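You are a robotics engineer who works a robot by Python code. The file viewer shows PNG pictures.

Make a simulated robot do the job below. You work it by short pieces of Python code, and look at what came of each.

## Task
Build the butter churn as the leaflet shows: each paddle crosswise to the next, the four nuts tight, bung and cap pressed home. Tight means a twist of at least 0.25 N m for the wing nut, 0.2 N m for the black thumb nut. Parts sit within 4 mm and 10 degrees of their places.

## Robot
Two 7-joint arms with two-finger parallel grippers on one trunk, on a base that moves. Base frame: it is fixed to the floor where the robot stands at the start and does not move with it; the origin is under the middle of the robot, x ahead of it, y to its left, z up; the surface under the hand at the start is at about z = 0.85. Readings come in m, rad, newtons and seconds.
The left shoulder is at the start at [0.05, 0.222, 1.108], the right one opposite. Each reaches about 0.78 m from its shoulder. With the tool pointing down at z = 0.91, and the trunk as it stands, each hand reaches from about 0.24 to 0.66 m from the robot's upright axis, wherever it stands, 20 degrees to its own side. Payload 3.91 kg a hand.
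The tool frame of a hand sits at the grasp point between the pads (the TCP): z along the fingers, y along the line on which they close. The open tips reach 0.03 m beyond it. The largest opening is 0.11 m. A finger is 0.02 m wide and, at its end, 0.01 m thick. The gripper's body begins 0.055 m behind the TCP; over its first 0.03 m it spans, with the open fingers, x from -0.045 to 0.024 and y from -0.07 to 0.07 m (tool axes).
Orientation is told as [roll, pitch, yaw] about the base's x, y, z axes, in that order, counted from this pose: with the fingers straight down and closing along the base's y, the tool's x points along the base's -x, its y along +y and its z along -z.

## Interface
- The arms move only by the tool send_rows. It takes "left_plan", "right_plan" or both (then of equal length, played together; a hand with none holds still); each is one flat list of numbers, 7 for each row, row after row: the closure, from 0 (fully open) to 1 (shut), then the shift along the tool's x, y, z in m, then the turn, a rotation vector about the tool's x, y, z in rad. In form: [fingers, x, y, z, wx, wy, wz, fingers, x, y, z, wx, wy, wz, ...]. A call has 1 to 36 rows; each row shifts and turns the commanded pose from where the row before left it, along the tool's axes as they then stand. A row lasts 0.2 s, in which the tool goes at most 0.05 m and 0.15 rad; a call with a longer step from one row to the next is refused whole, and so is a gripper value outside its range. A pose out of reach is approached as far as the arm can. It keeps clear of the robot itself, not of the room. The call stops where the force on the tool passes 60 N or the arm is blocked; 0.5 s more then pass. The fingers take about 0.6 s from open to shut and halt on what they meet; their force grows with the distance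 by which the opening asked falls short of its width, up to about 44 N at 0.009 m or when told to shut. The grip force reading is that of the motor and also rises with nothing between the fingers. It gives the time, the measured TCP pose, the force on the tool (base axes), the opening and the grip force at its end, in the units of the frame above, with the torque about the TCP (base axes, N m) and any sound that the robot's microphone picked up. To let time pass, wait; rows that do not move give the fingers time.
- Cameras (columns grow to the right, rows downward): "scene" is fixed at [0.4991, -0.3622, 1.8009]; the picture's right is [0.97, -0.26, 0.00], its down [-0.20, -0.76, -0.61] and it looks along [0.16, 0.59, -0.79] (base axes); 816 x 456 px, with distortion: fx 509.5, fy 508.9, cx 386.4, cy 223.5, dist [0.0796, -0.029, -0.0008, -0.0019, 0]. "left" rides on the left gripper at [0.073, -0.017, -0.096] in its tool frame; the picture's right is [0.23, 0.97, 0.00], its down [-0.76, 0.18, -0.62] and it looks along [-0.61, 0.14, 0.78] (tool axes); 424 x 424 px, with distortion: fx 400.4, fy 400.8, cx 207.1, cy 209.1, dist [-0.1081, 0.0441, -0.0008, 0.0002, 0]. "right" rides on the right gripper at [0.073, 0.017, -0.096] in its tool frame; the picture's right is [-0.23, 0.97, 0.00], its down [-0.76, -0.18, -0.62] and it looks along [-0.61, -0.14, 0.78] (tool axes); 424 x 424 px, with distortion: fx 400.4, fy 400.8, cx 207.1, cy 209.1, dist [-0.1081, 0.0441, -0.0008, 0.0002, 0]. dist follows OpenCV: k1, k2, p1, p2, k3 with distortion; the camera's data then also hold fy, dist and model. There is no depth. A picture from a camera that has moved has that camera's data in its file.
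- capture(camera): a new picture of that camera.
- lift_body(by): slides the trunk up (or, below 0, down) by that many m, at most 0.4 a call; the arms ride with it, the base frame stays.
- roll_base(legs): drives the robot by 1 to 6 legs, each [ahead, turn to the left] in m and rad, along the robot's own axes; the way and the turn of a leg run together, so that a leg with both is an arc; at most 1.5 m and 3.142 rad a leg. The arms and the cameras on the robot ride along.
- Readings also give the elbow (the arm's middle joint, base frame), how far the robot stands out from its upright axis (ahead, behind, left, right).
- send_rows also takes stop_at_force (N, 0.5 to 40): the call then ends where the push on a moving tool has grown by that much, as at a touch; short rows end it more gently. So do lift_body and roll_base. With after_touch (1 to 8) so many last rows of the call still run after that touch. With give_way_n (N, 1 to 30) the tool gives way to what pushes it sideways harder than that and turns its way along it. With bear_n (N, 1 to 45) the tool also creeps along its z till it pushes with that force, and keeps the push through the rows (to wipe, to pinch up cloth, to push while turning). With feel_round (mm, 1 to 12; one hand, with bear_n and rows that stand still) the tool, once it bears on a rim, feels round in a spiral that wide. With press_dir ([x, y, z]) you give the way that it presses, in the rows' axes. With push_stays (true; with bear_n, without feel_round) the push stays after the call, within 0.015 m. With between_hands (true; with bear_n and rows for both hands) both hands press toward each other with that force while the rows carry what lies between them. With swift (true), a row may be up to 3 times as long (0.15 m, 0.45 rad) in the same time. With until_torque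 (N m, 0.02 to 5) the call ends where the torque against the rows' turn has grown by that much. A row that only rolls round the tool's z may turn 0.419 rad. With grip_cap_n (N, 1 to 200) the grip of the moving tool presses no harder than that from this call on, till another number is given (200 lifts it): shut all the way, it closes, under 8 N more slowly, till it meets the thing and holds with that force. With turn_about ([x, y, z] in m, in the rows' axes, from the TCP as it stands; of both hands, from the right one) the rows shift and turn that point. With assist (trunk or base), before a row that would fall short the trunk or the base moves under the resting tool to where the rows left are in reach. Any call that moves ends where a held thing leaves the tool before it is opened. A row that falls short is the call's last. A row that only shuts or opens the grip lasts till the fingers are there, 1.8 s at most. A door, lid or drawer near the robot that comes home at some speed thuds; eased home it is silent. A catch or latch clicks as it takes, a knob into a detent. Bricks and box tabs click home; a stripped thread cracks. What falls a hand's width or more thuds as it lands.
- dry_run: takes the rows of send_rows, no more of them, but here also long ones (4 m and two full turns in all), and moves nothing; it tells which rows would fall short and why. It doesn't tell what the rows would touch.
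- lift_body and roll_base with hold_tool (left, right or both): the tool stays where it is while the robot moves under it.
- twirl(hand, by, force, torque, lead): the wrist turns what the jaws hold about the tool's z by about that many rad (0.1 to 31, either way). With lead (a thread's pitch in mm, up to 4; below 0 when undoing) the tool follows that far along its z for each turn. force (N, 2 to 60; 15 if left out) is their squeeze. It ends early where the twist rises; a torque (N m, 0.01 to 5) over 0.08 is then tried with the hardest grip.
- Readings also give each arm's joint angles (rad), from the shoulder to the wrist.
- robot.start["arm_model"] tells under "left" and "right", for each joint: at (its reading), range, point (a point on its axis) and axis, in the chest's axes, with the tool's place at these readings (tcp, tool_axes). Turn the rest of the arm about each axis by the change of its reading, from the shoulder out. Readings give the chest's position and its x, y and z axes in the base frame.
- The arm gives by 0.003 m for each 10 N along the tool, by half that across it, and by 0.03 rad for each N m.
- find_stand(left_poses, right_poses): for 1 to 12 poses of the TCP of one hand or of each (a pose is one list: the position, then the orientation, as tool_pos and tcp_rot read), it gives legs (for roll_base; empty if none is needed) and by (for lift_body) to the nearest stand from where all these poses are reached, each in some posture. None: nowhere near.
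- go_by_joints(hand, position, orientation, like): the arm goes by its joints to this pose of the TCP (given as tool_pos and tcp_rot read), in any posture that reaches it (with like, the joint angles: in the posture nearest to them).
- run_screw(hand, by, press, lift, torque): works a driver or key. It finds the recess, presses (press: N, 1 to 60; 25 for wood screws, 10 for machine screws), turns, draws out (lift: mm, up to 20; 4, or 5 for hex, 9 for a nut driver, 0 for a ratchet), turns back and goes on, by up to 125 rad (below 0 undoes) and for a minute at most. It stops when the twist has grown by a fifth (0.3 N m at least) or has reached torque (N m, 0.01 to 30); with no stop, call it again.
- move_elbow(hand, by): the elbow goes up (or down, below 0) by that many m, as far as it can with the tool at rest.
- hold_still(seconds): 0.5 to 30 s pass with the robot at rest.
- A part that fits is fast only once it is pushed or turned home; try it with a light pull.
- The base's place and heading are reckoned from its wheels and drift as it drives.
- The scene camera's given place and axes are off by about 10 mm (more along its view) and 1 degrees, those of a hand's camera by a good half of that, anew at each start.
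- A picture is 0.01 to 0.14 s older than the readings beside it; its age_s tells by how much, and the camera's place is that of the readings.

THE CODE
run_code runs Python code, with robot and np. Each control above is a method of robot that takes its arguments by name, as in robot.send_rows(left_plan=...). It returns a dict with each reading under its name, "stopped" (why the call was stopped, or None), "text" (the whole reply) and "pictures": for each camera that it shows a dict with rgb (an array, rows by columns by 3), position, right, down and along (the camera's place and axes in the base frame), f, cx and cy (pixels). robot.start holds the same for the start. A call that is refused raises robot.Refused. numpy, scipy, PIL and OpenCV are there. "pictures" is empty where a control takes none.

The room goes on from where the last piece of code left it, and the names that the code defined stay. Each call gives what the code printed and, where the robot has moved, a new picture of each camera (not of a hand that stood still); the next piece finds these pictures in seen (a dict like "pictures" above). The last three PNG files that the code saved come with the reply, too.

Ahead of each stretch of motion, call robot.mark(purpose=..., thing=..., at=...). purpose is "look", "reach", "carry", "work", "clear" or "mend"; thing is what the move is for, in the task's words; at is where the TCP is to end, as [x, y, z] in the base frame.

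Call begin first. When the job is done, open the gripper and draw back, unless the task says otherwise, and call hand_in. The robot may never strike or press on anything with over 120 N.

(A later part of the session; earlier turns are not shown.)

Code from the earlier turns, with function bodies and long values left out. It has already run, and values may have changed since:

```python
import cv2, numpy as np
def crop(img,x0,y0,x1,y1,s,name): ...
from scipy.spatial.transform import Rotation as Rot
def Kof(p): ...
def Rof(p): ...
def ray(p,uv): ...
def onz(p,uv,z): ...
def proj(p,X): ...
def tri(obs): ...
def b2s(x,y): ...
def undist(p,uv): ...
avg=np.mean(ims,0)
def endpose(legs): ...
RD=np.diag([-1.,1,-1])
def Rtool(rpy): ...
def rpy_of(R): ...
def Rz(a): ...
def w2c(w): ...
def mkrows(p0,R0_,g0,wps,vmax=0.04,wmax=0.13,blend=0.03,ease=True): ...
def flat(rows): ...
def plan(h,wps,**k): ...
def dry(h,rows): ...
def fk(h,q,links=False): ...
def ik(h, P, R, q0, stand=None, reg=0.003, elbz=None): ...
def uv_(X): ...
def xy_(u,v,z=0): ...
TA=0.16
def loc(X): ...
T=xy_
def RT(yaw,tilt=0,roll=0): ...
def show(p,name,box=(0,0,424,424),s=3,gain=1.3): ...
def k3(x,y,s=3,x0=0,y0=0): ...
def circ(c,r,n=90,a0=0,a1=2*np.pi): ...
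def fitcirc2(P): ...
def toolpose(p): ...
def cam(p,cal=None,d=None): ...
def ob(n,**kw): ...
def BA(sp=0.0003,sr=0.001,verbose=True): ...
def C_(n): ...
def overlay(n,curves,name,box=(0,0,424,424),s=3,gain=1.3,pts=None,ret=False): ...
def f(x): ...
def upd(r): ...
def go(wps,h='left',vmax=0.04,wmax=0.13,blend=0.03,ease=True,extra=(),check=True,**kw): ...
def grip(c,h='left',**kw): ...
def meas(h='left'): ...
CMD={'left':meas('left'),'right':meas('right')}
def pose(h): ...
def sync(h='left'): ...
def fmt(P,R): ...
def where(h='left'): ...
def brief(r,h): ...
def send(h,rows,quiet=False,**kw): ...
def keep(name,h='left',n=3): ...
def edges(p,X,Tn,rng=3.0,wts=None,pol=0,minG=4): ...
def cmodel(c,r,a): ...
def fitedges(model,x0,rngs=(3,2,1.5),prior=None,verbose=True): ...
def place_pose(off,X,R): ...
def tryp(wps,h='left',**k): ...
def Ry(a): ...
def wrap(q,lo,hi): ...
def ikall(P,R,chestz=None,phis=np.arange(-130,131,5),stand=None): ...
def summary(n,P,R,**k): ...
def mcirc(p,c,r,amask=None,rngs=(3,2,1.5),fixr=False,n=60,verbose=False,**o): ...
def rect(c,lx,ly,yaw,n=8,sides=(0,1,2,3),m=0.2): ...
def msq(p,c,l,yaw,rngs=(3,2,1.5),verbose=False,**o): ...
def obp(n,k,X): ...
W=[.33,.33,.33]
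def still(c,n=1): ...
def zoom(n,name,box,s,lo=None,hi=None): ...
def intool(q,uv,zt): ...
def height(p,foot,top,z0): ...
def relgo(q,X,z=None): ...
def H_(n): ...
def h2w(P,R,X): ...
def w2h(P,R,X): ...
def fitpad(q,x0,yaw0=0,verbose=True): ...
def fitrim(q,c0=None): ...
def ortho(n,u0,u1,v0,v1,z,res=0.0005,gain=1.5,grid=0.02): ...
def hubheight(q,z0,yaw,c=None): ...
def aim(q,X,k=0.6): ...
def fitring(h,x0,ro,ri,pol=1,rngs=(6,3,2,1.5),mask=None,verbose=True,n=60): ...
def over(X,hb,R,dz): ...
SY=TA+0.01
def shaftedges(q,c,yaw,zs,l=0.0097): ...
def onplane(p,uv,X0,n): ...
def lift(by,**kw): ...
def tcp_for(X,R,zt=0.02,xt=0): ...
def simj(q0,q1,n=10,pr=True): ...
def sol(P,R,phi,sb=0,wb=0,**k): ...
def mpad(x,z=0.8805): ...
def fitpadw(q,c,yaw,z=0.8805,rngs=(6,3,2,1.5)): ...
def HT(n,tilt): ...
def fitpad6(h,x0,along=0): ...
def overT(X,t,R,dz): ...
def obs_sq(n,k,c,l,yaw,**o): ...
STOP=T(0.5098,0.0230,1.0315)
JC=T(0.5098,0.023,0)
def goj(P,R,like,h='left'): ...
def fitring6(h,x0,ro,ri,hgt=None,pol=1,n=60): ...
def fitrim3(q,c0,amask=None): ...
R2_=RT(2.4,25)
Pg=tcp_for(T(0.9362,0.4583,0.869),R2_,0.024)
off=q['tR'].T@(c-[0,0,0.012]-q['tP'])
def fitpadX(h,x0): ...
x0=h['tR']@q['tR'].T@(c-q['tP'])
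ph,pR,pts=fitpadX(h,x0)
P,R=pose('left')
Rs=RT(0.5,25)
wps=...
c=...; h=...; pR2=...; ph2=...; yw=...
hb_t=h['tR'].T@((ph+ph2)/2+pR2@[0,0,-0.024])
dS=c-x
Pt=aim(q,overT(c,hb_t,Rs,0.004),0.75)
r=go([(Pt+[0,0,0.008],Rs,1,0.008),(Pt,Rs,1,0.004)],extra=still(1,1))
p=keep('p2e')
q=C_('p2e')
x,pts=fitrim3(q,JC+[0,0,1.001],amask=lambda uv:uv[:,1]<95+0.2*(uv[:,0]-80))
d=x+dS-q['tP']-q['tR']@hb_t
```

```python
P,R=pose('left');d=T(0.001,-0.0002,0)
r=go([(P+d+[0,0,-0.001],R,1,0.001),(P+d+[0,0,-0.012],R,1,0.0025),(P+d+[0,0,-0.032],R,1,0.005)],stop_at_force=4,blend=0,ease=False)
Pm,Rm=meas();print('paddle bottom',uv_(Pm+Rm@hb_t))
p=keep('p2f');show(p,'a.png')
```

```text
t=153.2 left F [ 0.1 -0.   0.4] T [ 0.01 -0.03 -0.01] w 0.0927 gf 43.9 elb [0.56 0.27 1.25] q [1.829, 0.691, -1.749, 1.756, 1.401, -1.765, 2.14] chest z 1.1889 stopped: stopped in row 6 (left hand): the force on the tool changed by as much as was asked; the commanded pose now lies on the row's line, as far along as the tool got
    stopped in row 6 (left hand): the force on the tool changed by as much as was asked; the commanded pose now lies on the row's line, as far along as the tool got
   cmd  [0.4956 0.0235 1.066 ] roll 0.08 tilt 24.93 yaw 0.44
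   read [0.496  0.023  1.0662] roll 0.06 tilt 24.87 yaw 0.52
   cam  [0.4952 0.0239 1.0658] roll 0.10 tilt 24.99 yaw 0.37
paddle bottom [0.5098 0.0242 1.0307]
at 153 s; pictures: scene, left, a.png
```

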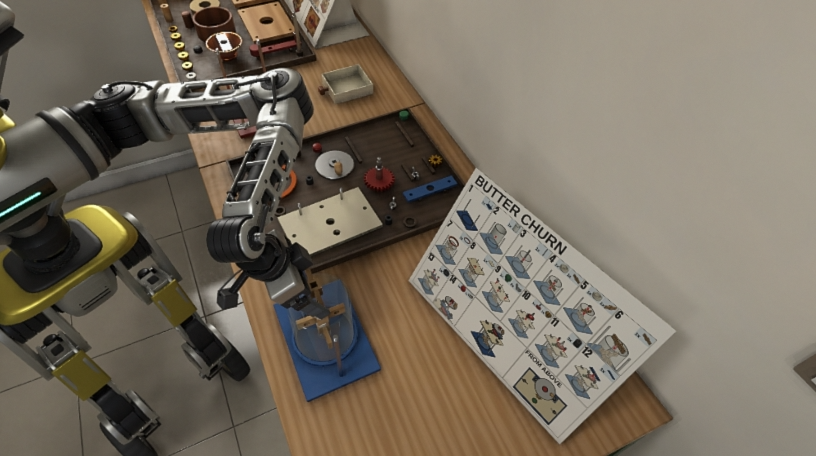

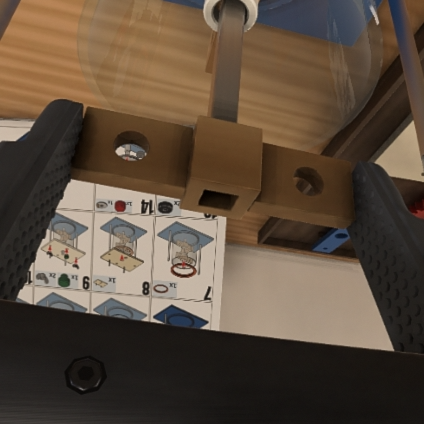

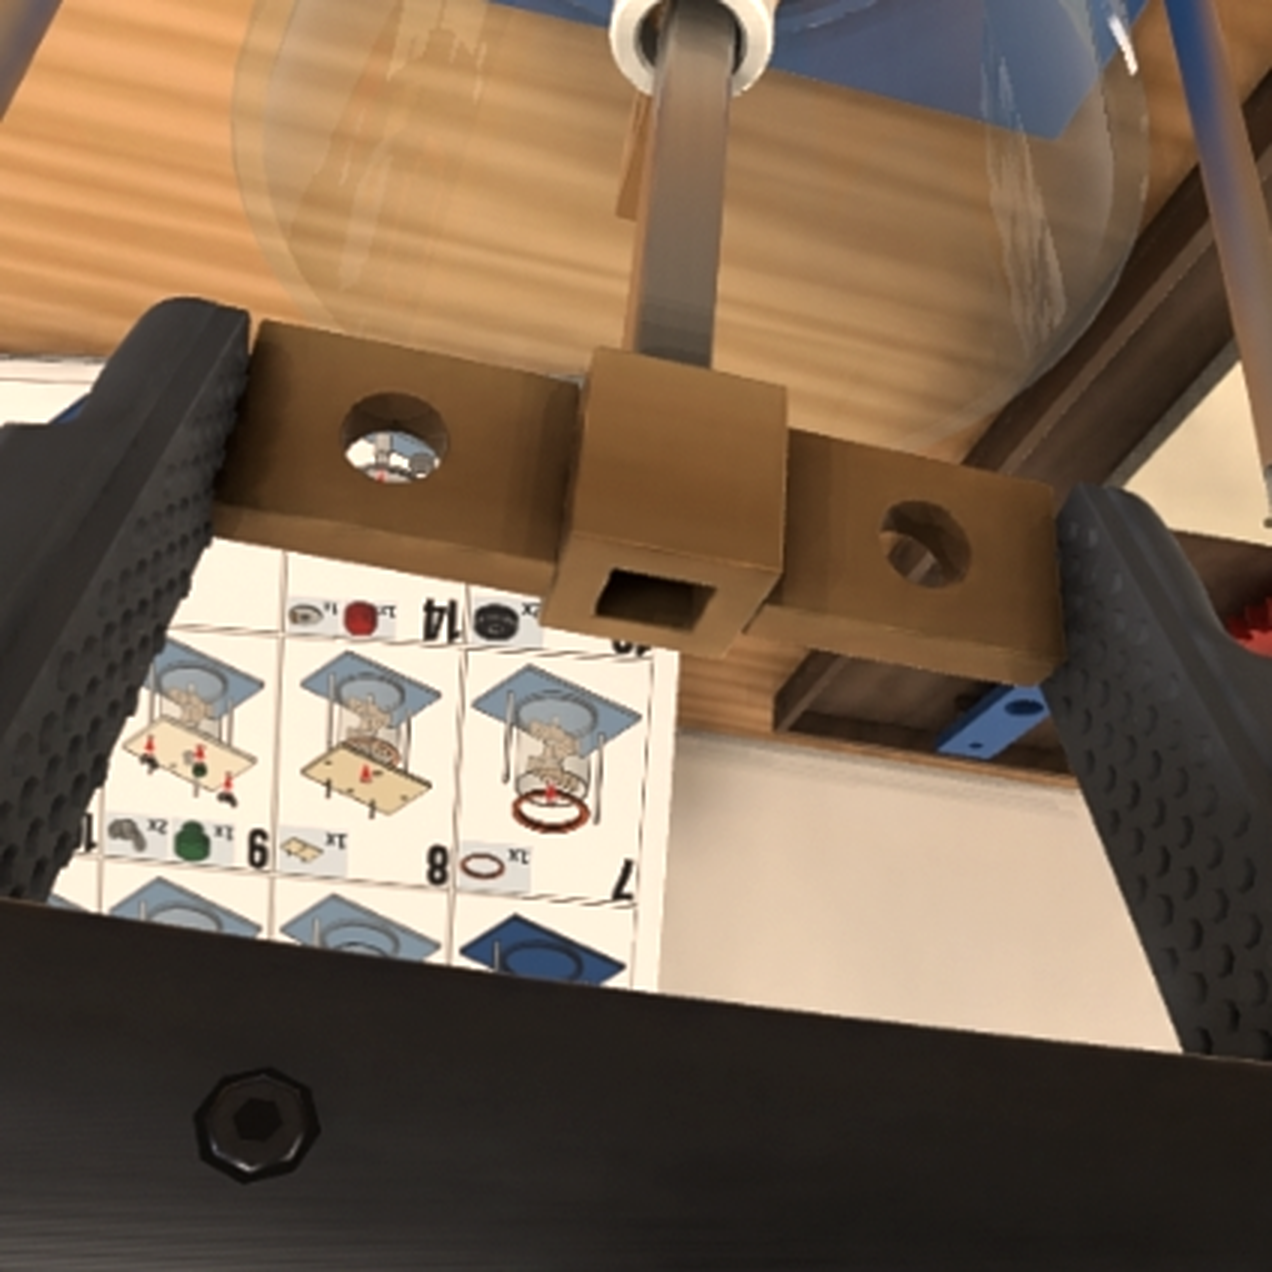

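```python
q=C_('p2f');h=HT('p2f',25)
ph3,pR3,pts2=fitpadX(h,ph)
hb3=h['tR'].T@(ph3+pR3@[0,0,-0.024]);Hw=q['tP']+q['tR']@hb3;print('hole',uv_(Hw))
x,pts=fitrim3(q,JC+[0,0,1.001],amask=lambda uv:uv[:,1]<95+0.2*(uv[:,0]-80));print('rim',uv_(x),'shaft-hole',uv_(x+dS-Hw))
for k in ['p2e','p2f']:
  qq=C_(k)
  for u in [0.508,0.5095,0.511]:
    f=lambda y:T(u,y[0],1.0315)
    y,pts3=fitedges(lambda y:[(qq,*shaftedges(qq,f(y),SY,np.arange(0.014,0.05,0.002)),dict(minG=1))],[0.023],rngs=(3,2,1.5));print(k,u,y, 'hole',uv_(qq['tP']+qq['tR']@hb3))
overlay('p2f',[rect(Hw,0.0112,0.0112,TA+0.008,m=0)[0],np.vstack([rect(x+dS-[0,0,k],0.0097,0.0097,SY,m=0,n=2)[0] for k in np.arange(0,0.07,0.004)]),circ(x+dS-[0,0,0.0715],0.012,40)],'a.png',box=(170,0,290,160),s=7,pts=pts3)
```

```text
fit n=141 med|e|=0.19
in hand [ 0.0137  0.0004 -0.0111] [ 0.2861 -0.7396  0.043 ]
hole [0.5092 0.0246 1.0307]
   fit n=63 med|e|=0.16
rim [0.5095 0.0235 1.0011] shaft-hole [ 0.0004 -0.0007  0.0011]
   fit n=36 med|e|=0.31
p2e 0.508 [0.0223] hole [0.5088 0.0234 1.0354]
   fit n=36 med|e|=0.14
p2e 0.5095 [0.0226] hole [0.5088 0.0234 1.0354]
   fit n=36 med|e|=0.11
p2e 0.511 [0.0229] hole [0.5088 0.0234 1.0354]
   fit n=36 med|e|=0.21
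p2f 0.508 [0.0229] hole [0.5092 0.0246 1.0307]
   fit n=36 med|e|=0.12
p2f 0.5095 [0.0232] hole [0.5092 0.0246 1.0307]
   fit n=36 med|e|=0.15
p2f 0.511 [0.0235] hole [0.5092 0.0246 1.0307]
at 153 s; pictures: a.png
```

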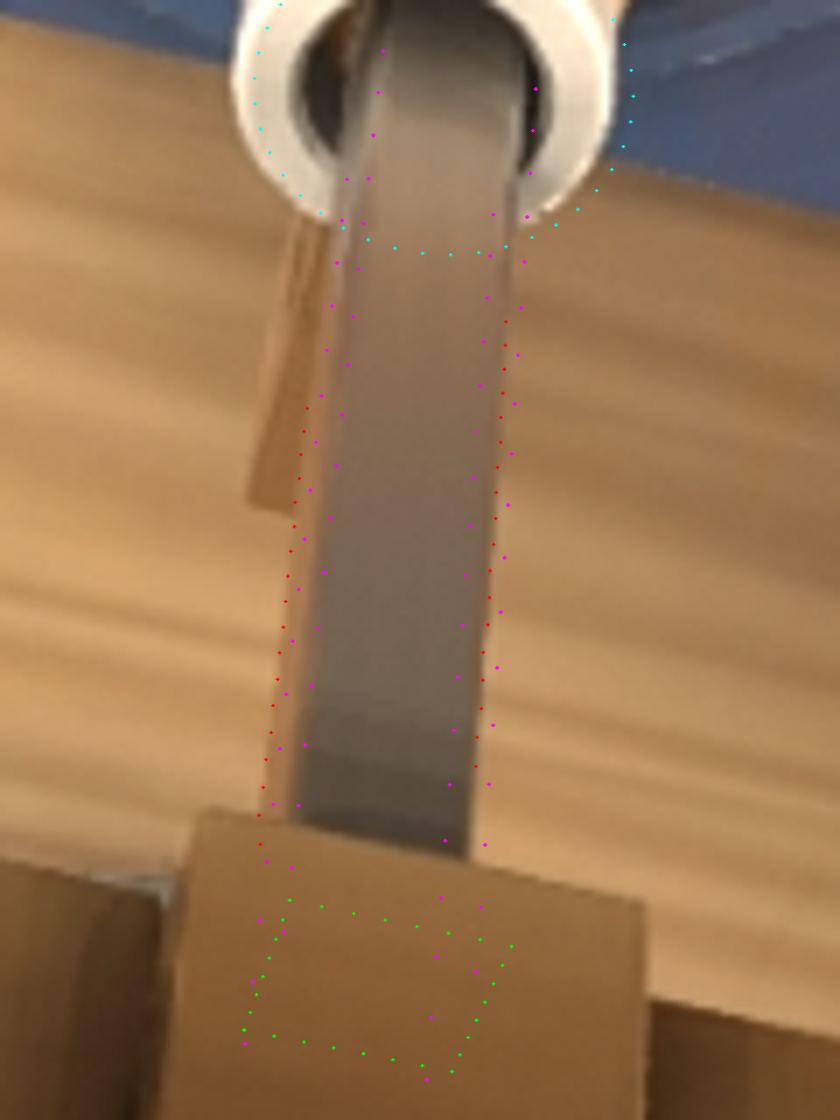

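```python
robot.mark(purpose='mend',thing='third paddle',at=list(overT(STOP,hb_t,Rs,-0.028)))
P,R=pose('left');d=T(0.0002,-0.0013,0)
r=go([(P+d+[0,0,0.0015],R,1,0.001),(P+d+[0,0,-0.006],R,1,0.002),(P+d+[0,0,-0.0275],R,1,0.005)],stop_at_force=4,blend=0,ease=False)
Pm,Rm=meas();print('paddle bottom',uv_(Pm+Rm@hb_t))
p=keep('p2g');show(p,'a.png',box=(60,0,424,300))
```

```text
t=155.8 left F [-0.2  0.6 -0.6] T [-0.03  0.02 -0.01] w 0.0927 gf 44.0 elb [0.56 0.27 1.24] q [1.775, 0.689, -1.766, 1.761, 1.356, -1.724, 2.161] chest z 1.1889 stopped: None
   cmd  [0.4958 0.0222 1.0385] roll 0.08 tilt 24.93 yaw 0.44
   read [0.4967 0.0227 1.039 ] roll 0.06 tilt 24.87 yaw 0.52
   cam  [0.4952 0.0205 1.0382] roll 0.04 tilt 24.94 yaw 0.40
paddle bottom [0.5101 0.0223 1.0033]
at 156 s; pictures: scene, left, a.png
```

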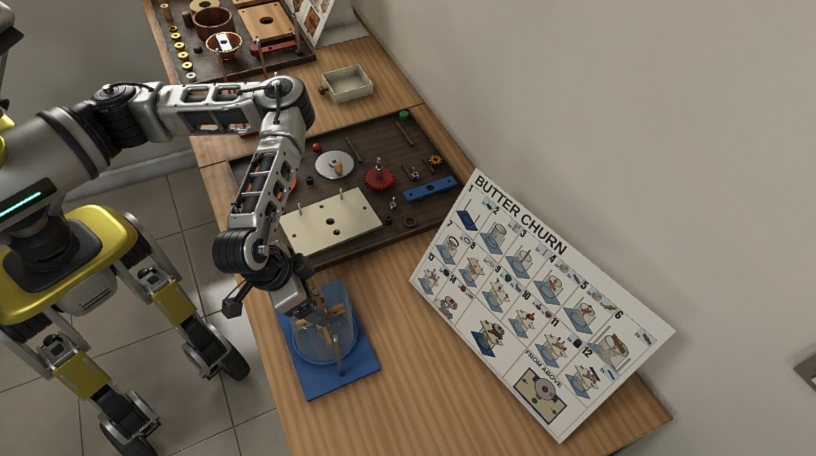

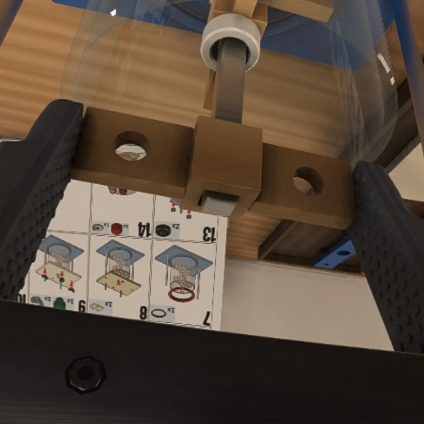

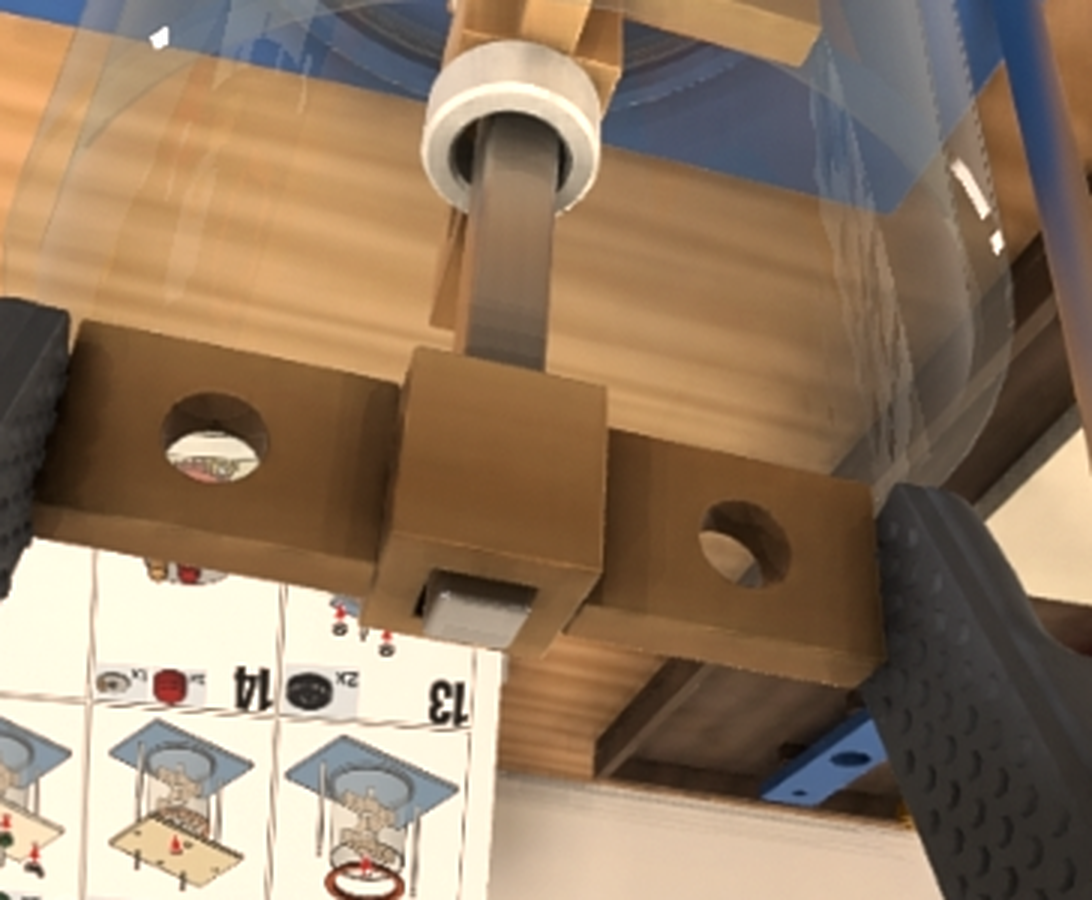

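```python
robot.mark(purpose='clear',thing='third paddle',at=list(CMD['left'][0]+[0,0,0.05]))
c0=w2c(0.104)
r=send('left',still(c0,3))
p=keep('p2h');show(p,'b.png',box=(60,0,424,300))
x,pts=hubheight(C_('p2h'),0.984,TA+np.pi/2+0.01)
RNG=T(0.526,0.461,0.868)
for k in ['w2a','w2c']:
    cc,r_,pts=mcirc(C_(k),RNG,0.061,rngs=(6,3,2),n=120,wts=[1,0,-1],pol=-1,fixr=True,minG=8);print(k,uv_(cc),r_)
RNG=cc;Rr=RT(30)
def radial(c,r,deg): return np.array(c)+T(r*np.cos(np.radians(deg)),r*np.sin(np.radians(deg)),0)
Pg=radial([RNG[0],RNG[1],0.889],0.055,-60)
robot.mark(purpose='reach',thing='orange ring',at=list(Pg))
P,R=pose('left');c1=w2c(0.03)
wps=[(P+[0,0,0.05],R,c0),(T(0.55,0.22,1.09),RT(12,12),0.4),(T(0.56,0.38,1.02),RT(27,2),c1),(Pg+[0,0,0.055],Rr,c1,0.02)]
if tryp(wps+[(Pg,Rr,c1)]):
    r=go(wps,extra=still(c1,1))
    p=keep('ra');show(p,'a.png')
```

```text
t=156.8 left F [-0.1 -0.2 -0.3] T [-0.01  0.   -0.01] w 0.1038 gf 0.0 elb [0.56 0.27 1.24] q [1.775, 0.689, -1.766, 1.761, 1.356, -1.724, 2.161] chest z 1.1889 stopped: None
   fit n=153 med|e|=0.14
hub [0.5094 0.0213 0.984 ] 89.86494416312586
w2a [0.5241 0.4611 0.868 ] 0.06099973721063628
w2c [0.5234 0.461  0.868 ] 0.060999998686603885
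18 every row is in reach
t=160.4 left F [-0.1 -0.5  0.3] T [-0.02 -0.01  0.01] w 0.0305 gf 0.0 elb [0.43 0.67 1.16] q [1.709, 2.304, -1.869, 2.368, 1.363, -1.497, 1.724] chest z 1.1889 stopped: None
   cmd  [0.5509 0.4134 0.944 ] roll 0.00 tilt -0.00 yaw 30.00
   read [0.5511 0.4127 0.9433] roll -0.23 tilt 0.11 yaw 29.91
   cam  [0.5511 0.4129 0.9442] roll -0.27 tilt 0.11 yaw 29.91
at 160 s; pictures: scene, left, b.png, a.png
```

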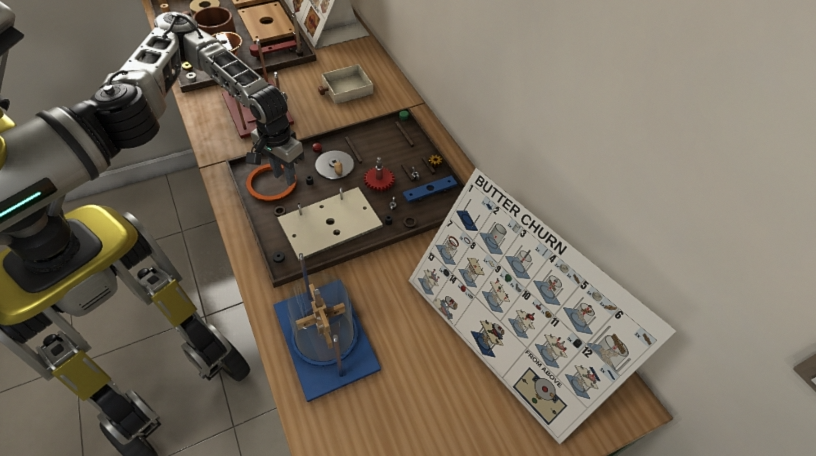

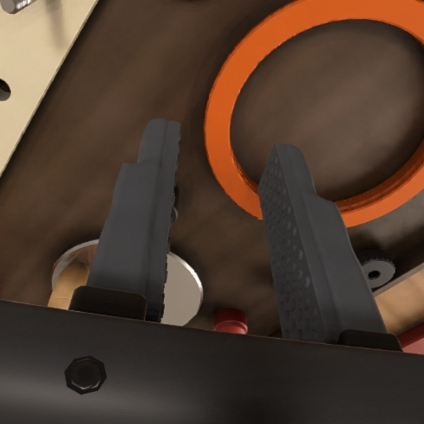

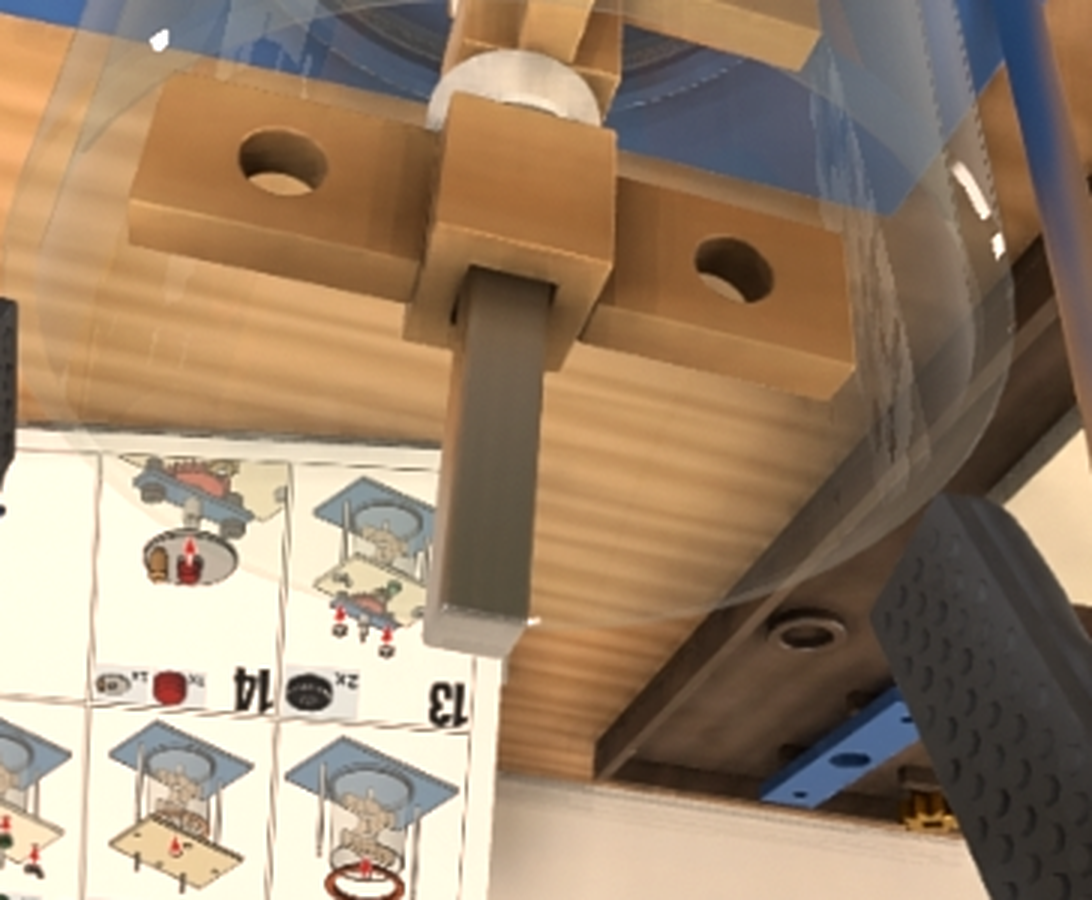

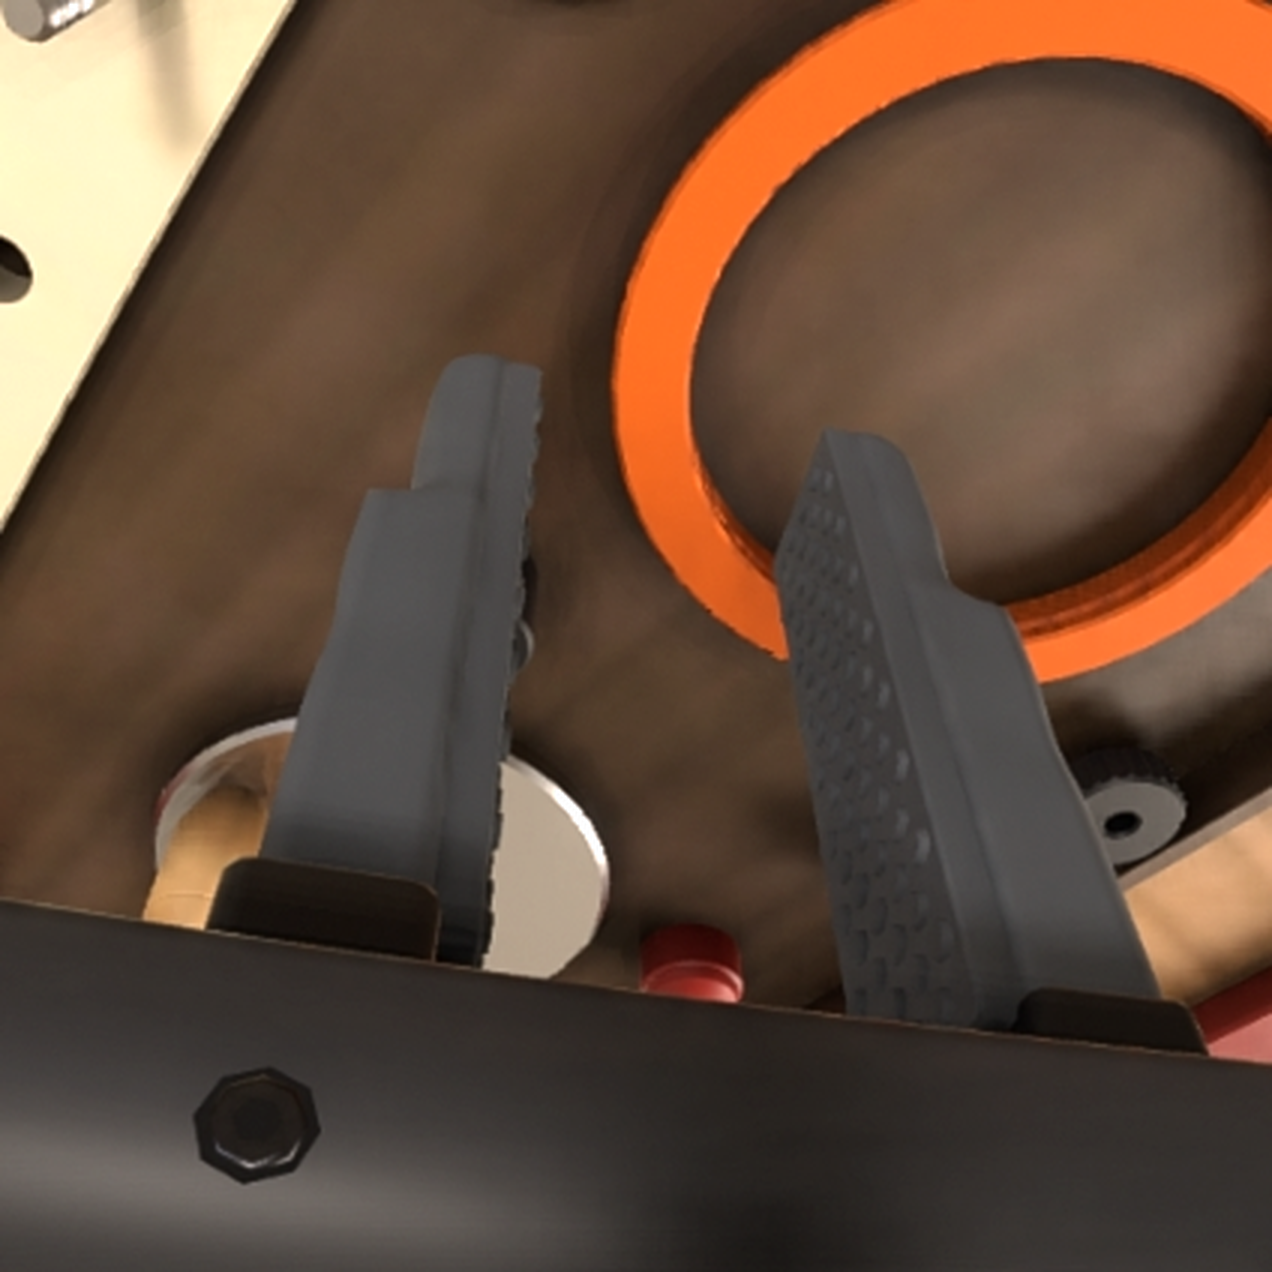

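```python
aa=np.linspace(0,2*np.pi,120,endpoint=False);OW=[1,0,-1]
def mr(x):
    L=[]
    for k in ['w2a','w2c','ra']:
        q=C_(k);L+=[(q,*cmodel(x[:3],x[3],aa),dict(wts=OW,pol=-1,minG=15)),(q,*cmodel(x[:3],x[4],aa),dict(wts=OW,pol=1,minG=8))]
    return L
x,pts=fitedges(mr,[*RNG,0.0605,0.049],rngs=(5,3,2));print(uv_(x[:3]),x[3:])
q=C_('ra')
y,pts=fitedges(lambda y:[(q,*cmodel([y[0],y[1],x[2]],y[2],aa),dict(wts=OW,pol=-1,minG=15)),(q,*cmodel([y[0],y[1],x[2]],y[3],aa),dict(wts=OW,pol=1,minG=8))],[x[0],x[1],x[3],x[4]],rngs=(4,2));print(uv_([y[0],y[1],x[2]]),y[2:])
zoom('ra','a.png',(320,120,424,240),9,0,200);zoom('w2a','b.png',(300,90,424,310),5,0,220)
crop(np.clip(avg*1.3,0,255).astype(np.uint8),238,155,305,210,14,'c.png')
```

```text
fit n=253 med|e|=0.30
[0.5245 0.4635 0.8659] [0.0617 0.0499]
   fit n=131 med|e|=0.22
[0.5246 0.4636 0.8659] [0.0617 0.0499]
at 160 s; pictures: a.png, b.png, c.png
```

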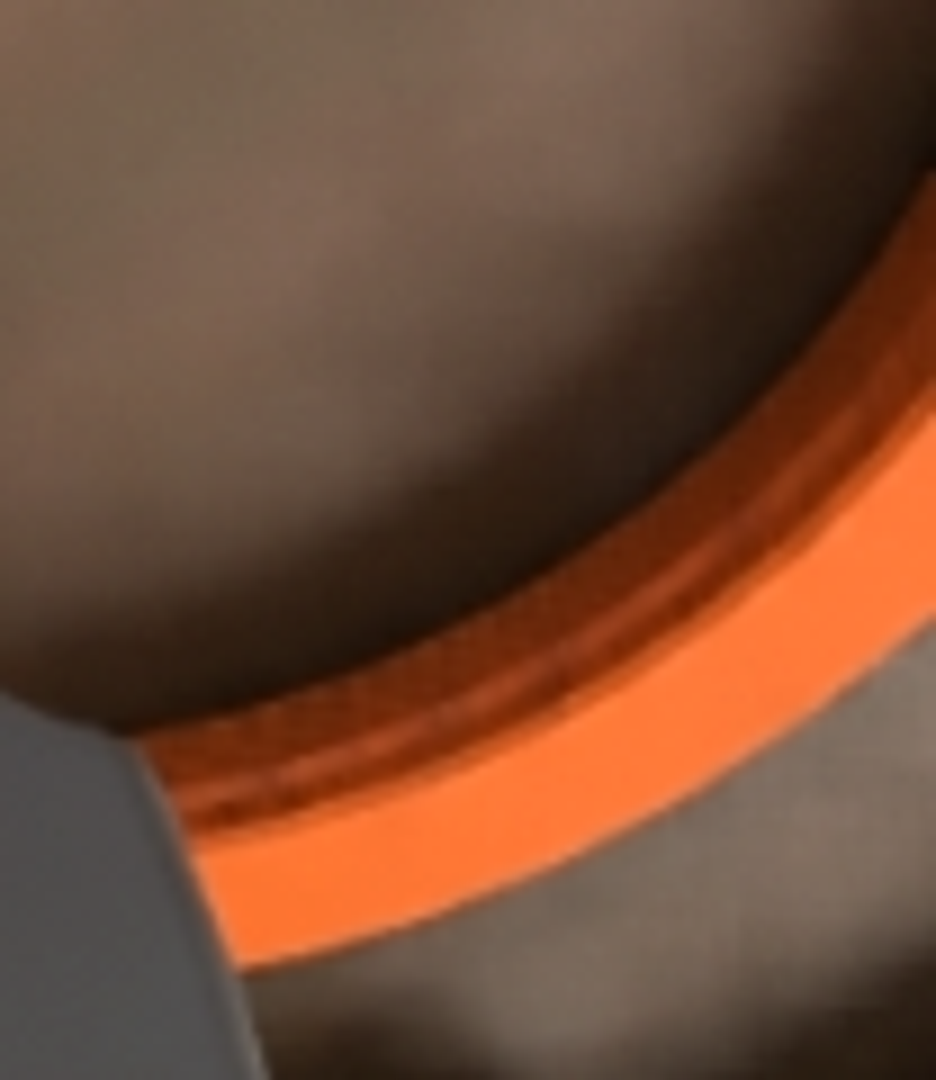

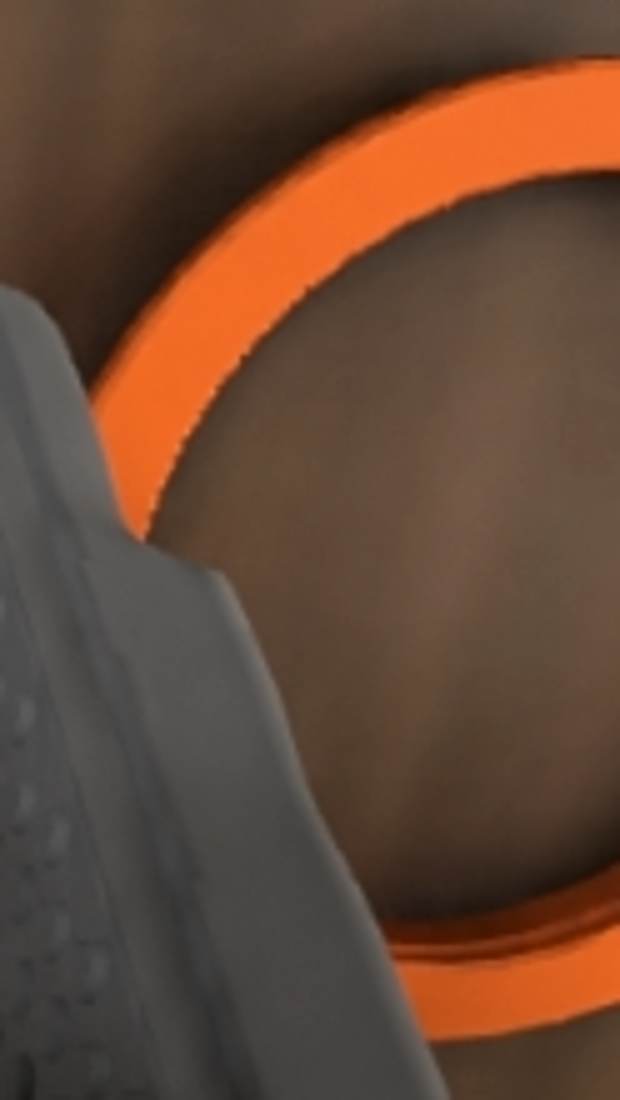

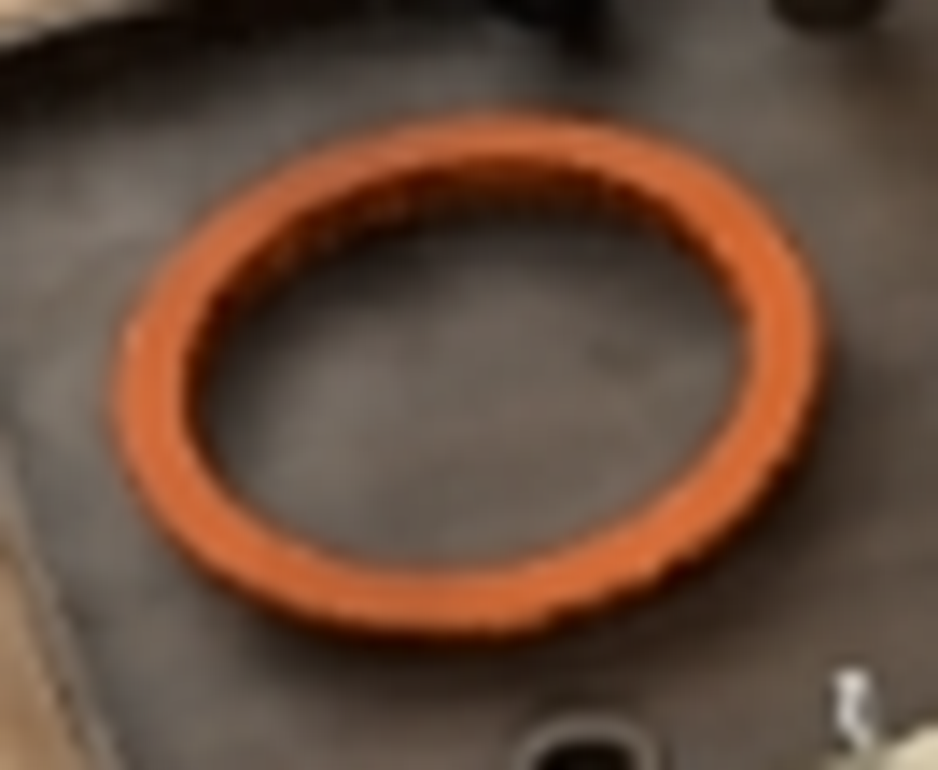

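```python
RNG=np.array([y[0],y[1],0.8665])
Pg=radial([RNG[0],RNG[1],0.8888],0.0553,-60)
Pt=aim(q,Pg,0.6);Pt[2]=Pg[2];c1=w2c(0.026)
r=go([(Pt+[0,0,0.02],Rr,c1,0.018)])
r=go([(Pt,Rr,c1,0.005)],extra=still(c1,1),stop_at_force=4,ease=False)
p=keep('rb');q=C_('rb')
def fitgask(q,c0,free=False):
    def m(y):
        Rm=Rot.from_rotvec([y[3]*30,y[4]*30,0]).as_matrix();L=[]
        for rr,pol,mg in[(0.0617,-1,8),(0.0499,1,5)]:
            X,Tn=cmodel([0,0,0],rr,aa);L.append((q,X@Rm.T+y[:3],Tn@Rm.T,dict(wts=OW,pol=pol,minG=mg)))
        return L
    y,pts=fitedges(m,[*c0,0,0],rngs=(6,3,2),prior=lambda y:y[3:]*30/(0.03 if free else 0.0005))
    return y[:3],np.degrees(y[3:]*30),pts
h=H_('rb');x,tl,pts=fitgask(h,w2h(q['tP'],q['tR'],RNG));print('in hand',x,tl)
if not r['stopped'] and abs(x[1]-0.0553)<0.003:
    r=grip(1.0);p=keep('rc');h=H_('rc');gh,tl,pts=fitgask(h,x,True);print('in hand',gh,tl)
overlay(h,[],'a.png',pts=pts)
```

```text
t=161.4 left F [-0.1  0.3 -0.2] T [-0.   -0.02  0.01] w 0.0268 gf 0.0 elb [0.43 0.67 1.15] q [1.714, 2.292, -2.021, 2.325, 1.26, -1.386, 1.723] chest z 1.19 stopped: None
   cmd  [0.5521 0.416  0.9088] roll 0.00 tilt -0.00 yaw 30.00
   read [0.5522 0.4152 0.9091] roll -0.11 tilt 0.11 yaw 29.91
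   cam  [0.5516 0.4164 0.9086] roll -0.17 tilt 0.13 yaw 30.06
t=162.7 left F [ 0.1 -0.1  0.2] T [ 0.02 -0.02  0.01] w 0.0268 gf 0.1 elb [0.44 0.67 1.16] q [1.71, 2.267, -2.098, 2.297, 1.215, -1.321, 1.738] chest z 1.19 stopped: None
   cmd  [0.5521 0.416  0.8888] roll 0.00 tilt -0.00 yaw 30.00
   read [0.5538 0.4147 0.8884] roll -0.11 tilt 0.11 yaw 29.91
   cam  [0.552  0.4151 0.8888] roll -0.19 tilt 0.14 yaw 29.95
   fit n=113 med|e|=0.39
in hand [ 0.0004  0.0557 -0.0221] [0.0033 0.0008]
t=163.3 left F [-0.7 -0.4  0.3] T [ 0.1  -0.03  0.02] w 0.0107 gf 44.1 elb [0.44 0.67 1.16] q [1.71, 2.265, -2.098, 2.297, 1.215, -1.323, 1.738] chest z 1.19 stopped: None
   fit n=92 med|e|=0.48
in hand [-0.0002  0.055  -0.0205] [0.2796 1.1359]
at 163 s; pictures: scene, left, a.png
```

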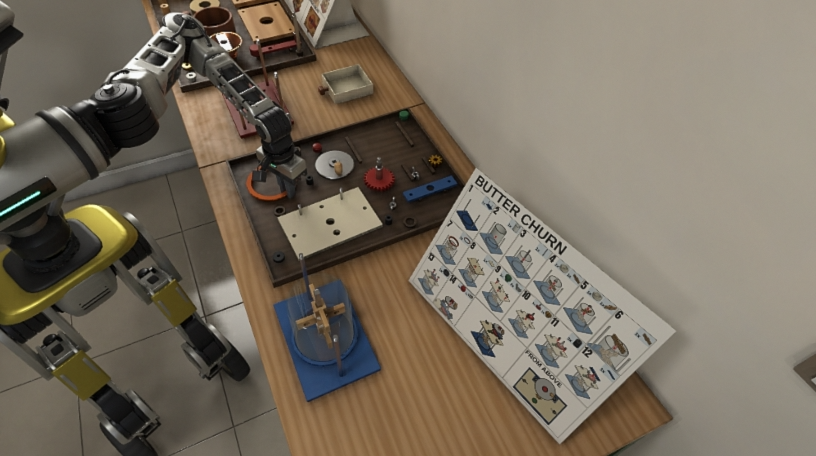

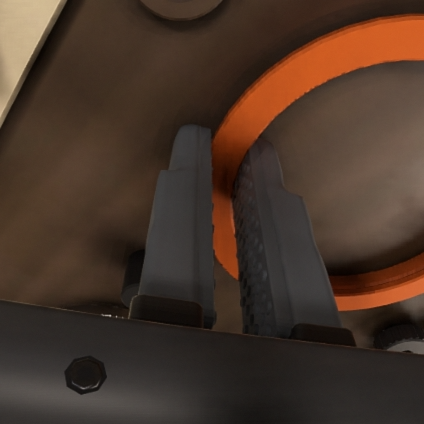

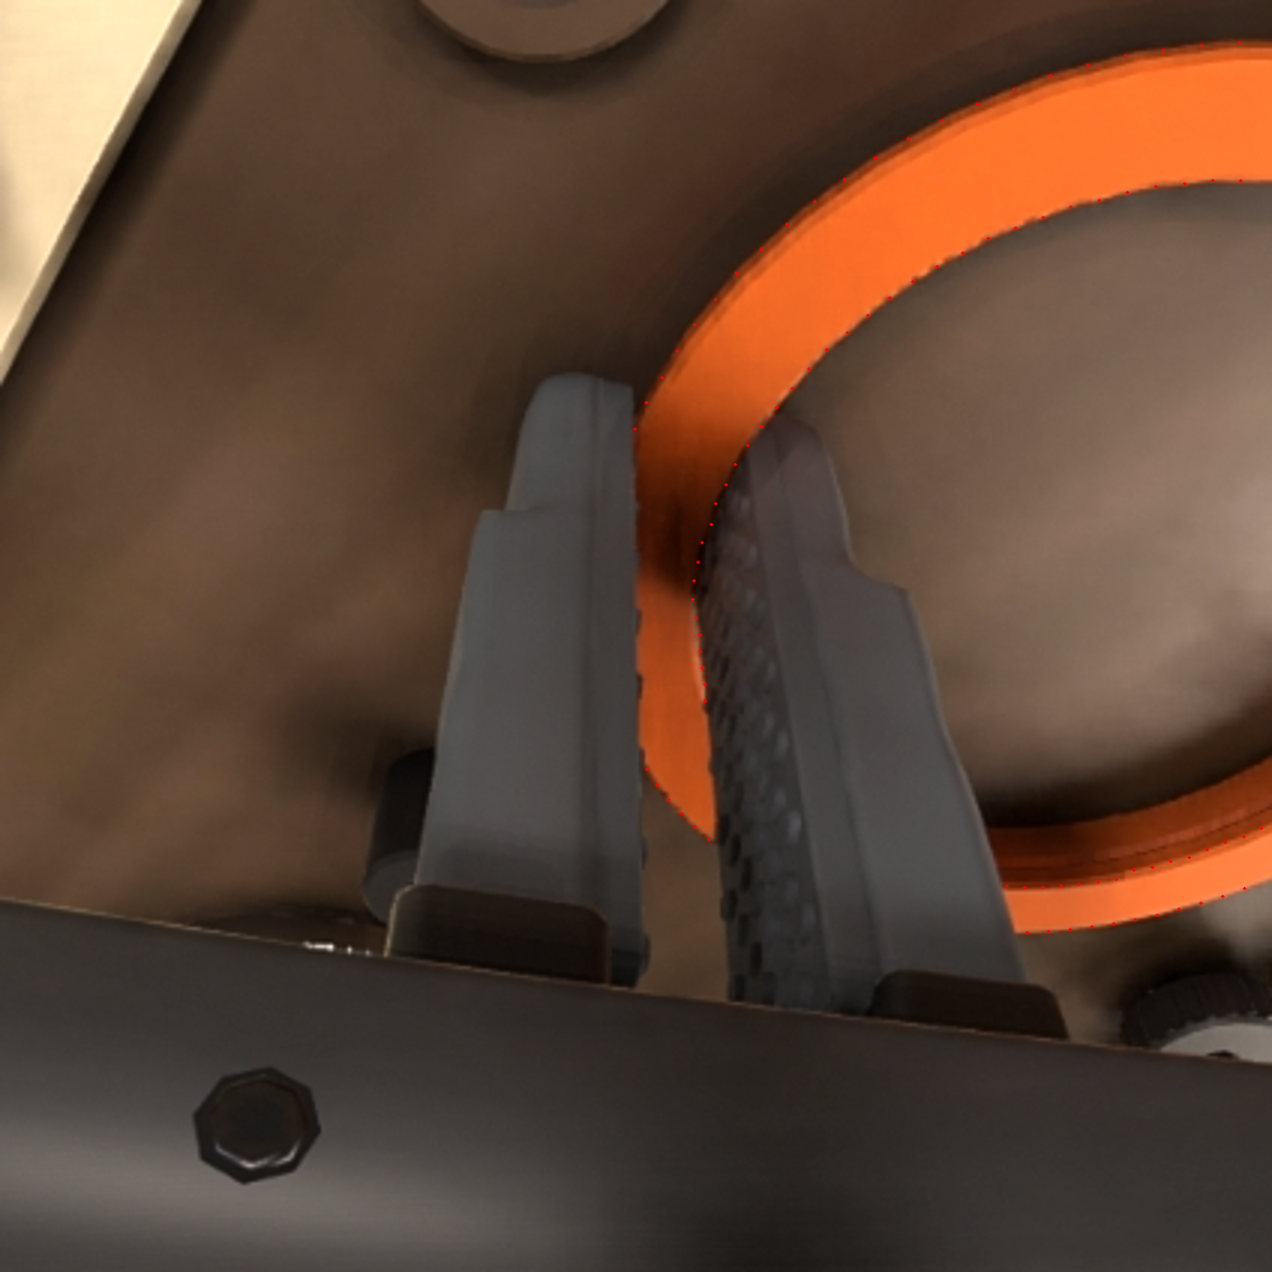

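```python
g_t=RD@np.array([0,0.055,-0.0215])
JC=T(0.5095,0.0226,0)
robot.mark(purpose='carry',thing='orange ring',at=list(overT(JC+[0,0,1.004],g_t,Rr,0)))
P,R=pose('left')
wps=[(P+T(0.005,0,0.05),R,1,0.02),(T(0.585,0.30,1.04),Rr,1),(T(0.57,0.08,1.10),Rr,1),(overT(JC+[0,0,1.004],g_t,Rr,0.068),Rr,1,0.03),(overT(JC+[0,0,1.004],g_t,Rr,0.025),Rr,1,0.012)]
if tryp(wps+[(overT(JC+[0,0,1.004],g_t,Rr,0),Rr,1)]):
    r=go(wps,extra=still(1,1))
    p=keep('rd');show(p,'a.png')
```

```text
22 every row is in reach
t=167.9 left F [ 0.4 -0.4 -0.6] T [-0.01  0.02 -0.01] w 0.0106 gf 44.4 elb [0.56 0.26 1.23] q [1.724, 0.667, -1.653, 1.267, 1.677, -1.616, 2.236] chest z 1.1897 stopped: None
   cmd  [ 0.537  -0.025   1.0505] roll 0.00 tilt -0.00 yaw 30.00
   read [ 0.538  -0.0253  1.0512] roll -0.23 tilt 0.17 yaw 29.91
   cam  [ 0.5362 -0.0261  1.0509] roll -0.20 tilt 0.17 yaw 30.06
at 168 s; pictures: scene, left, a.png
```

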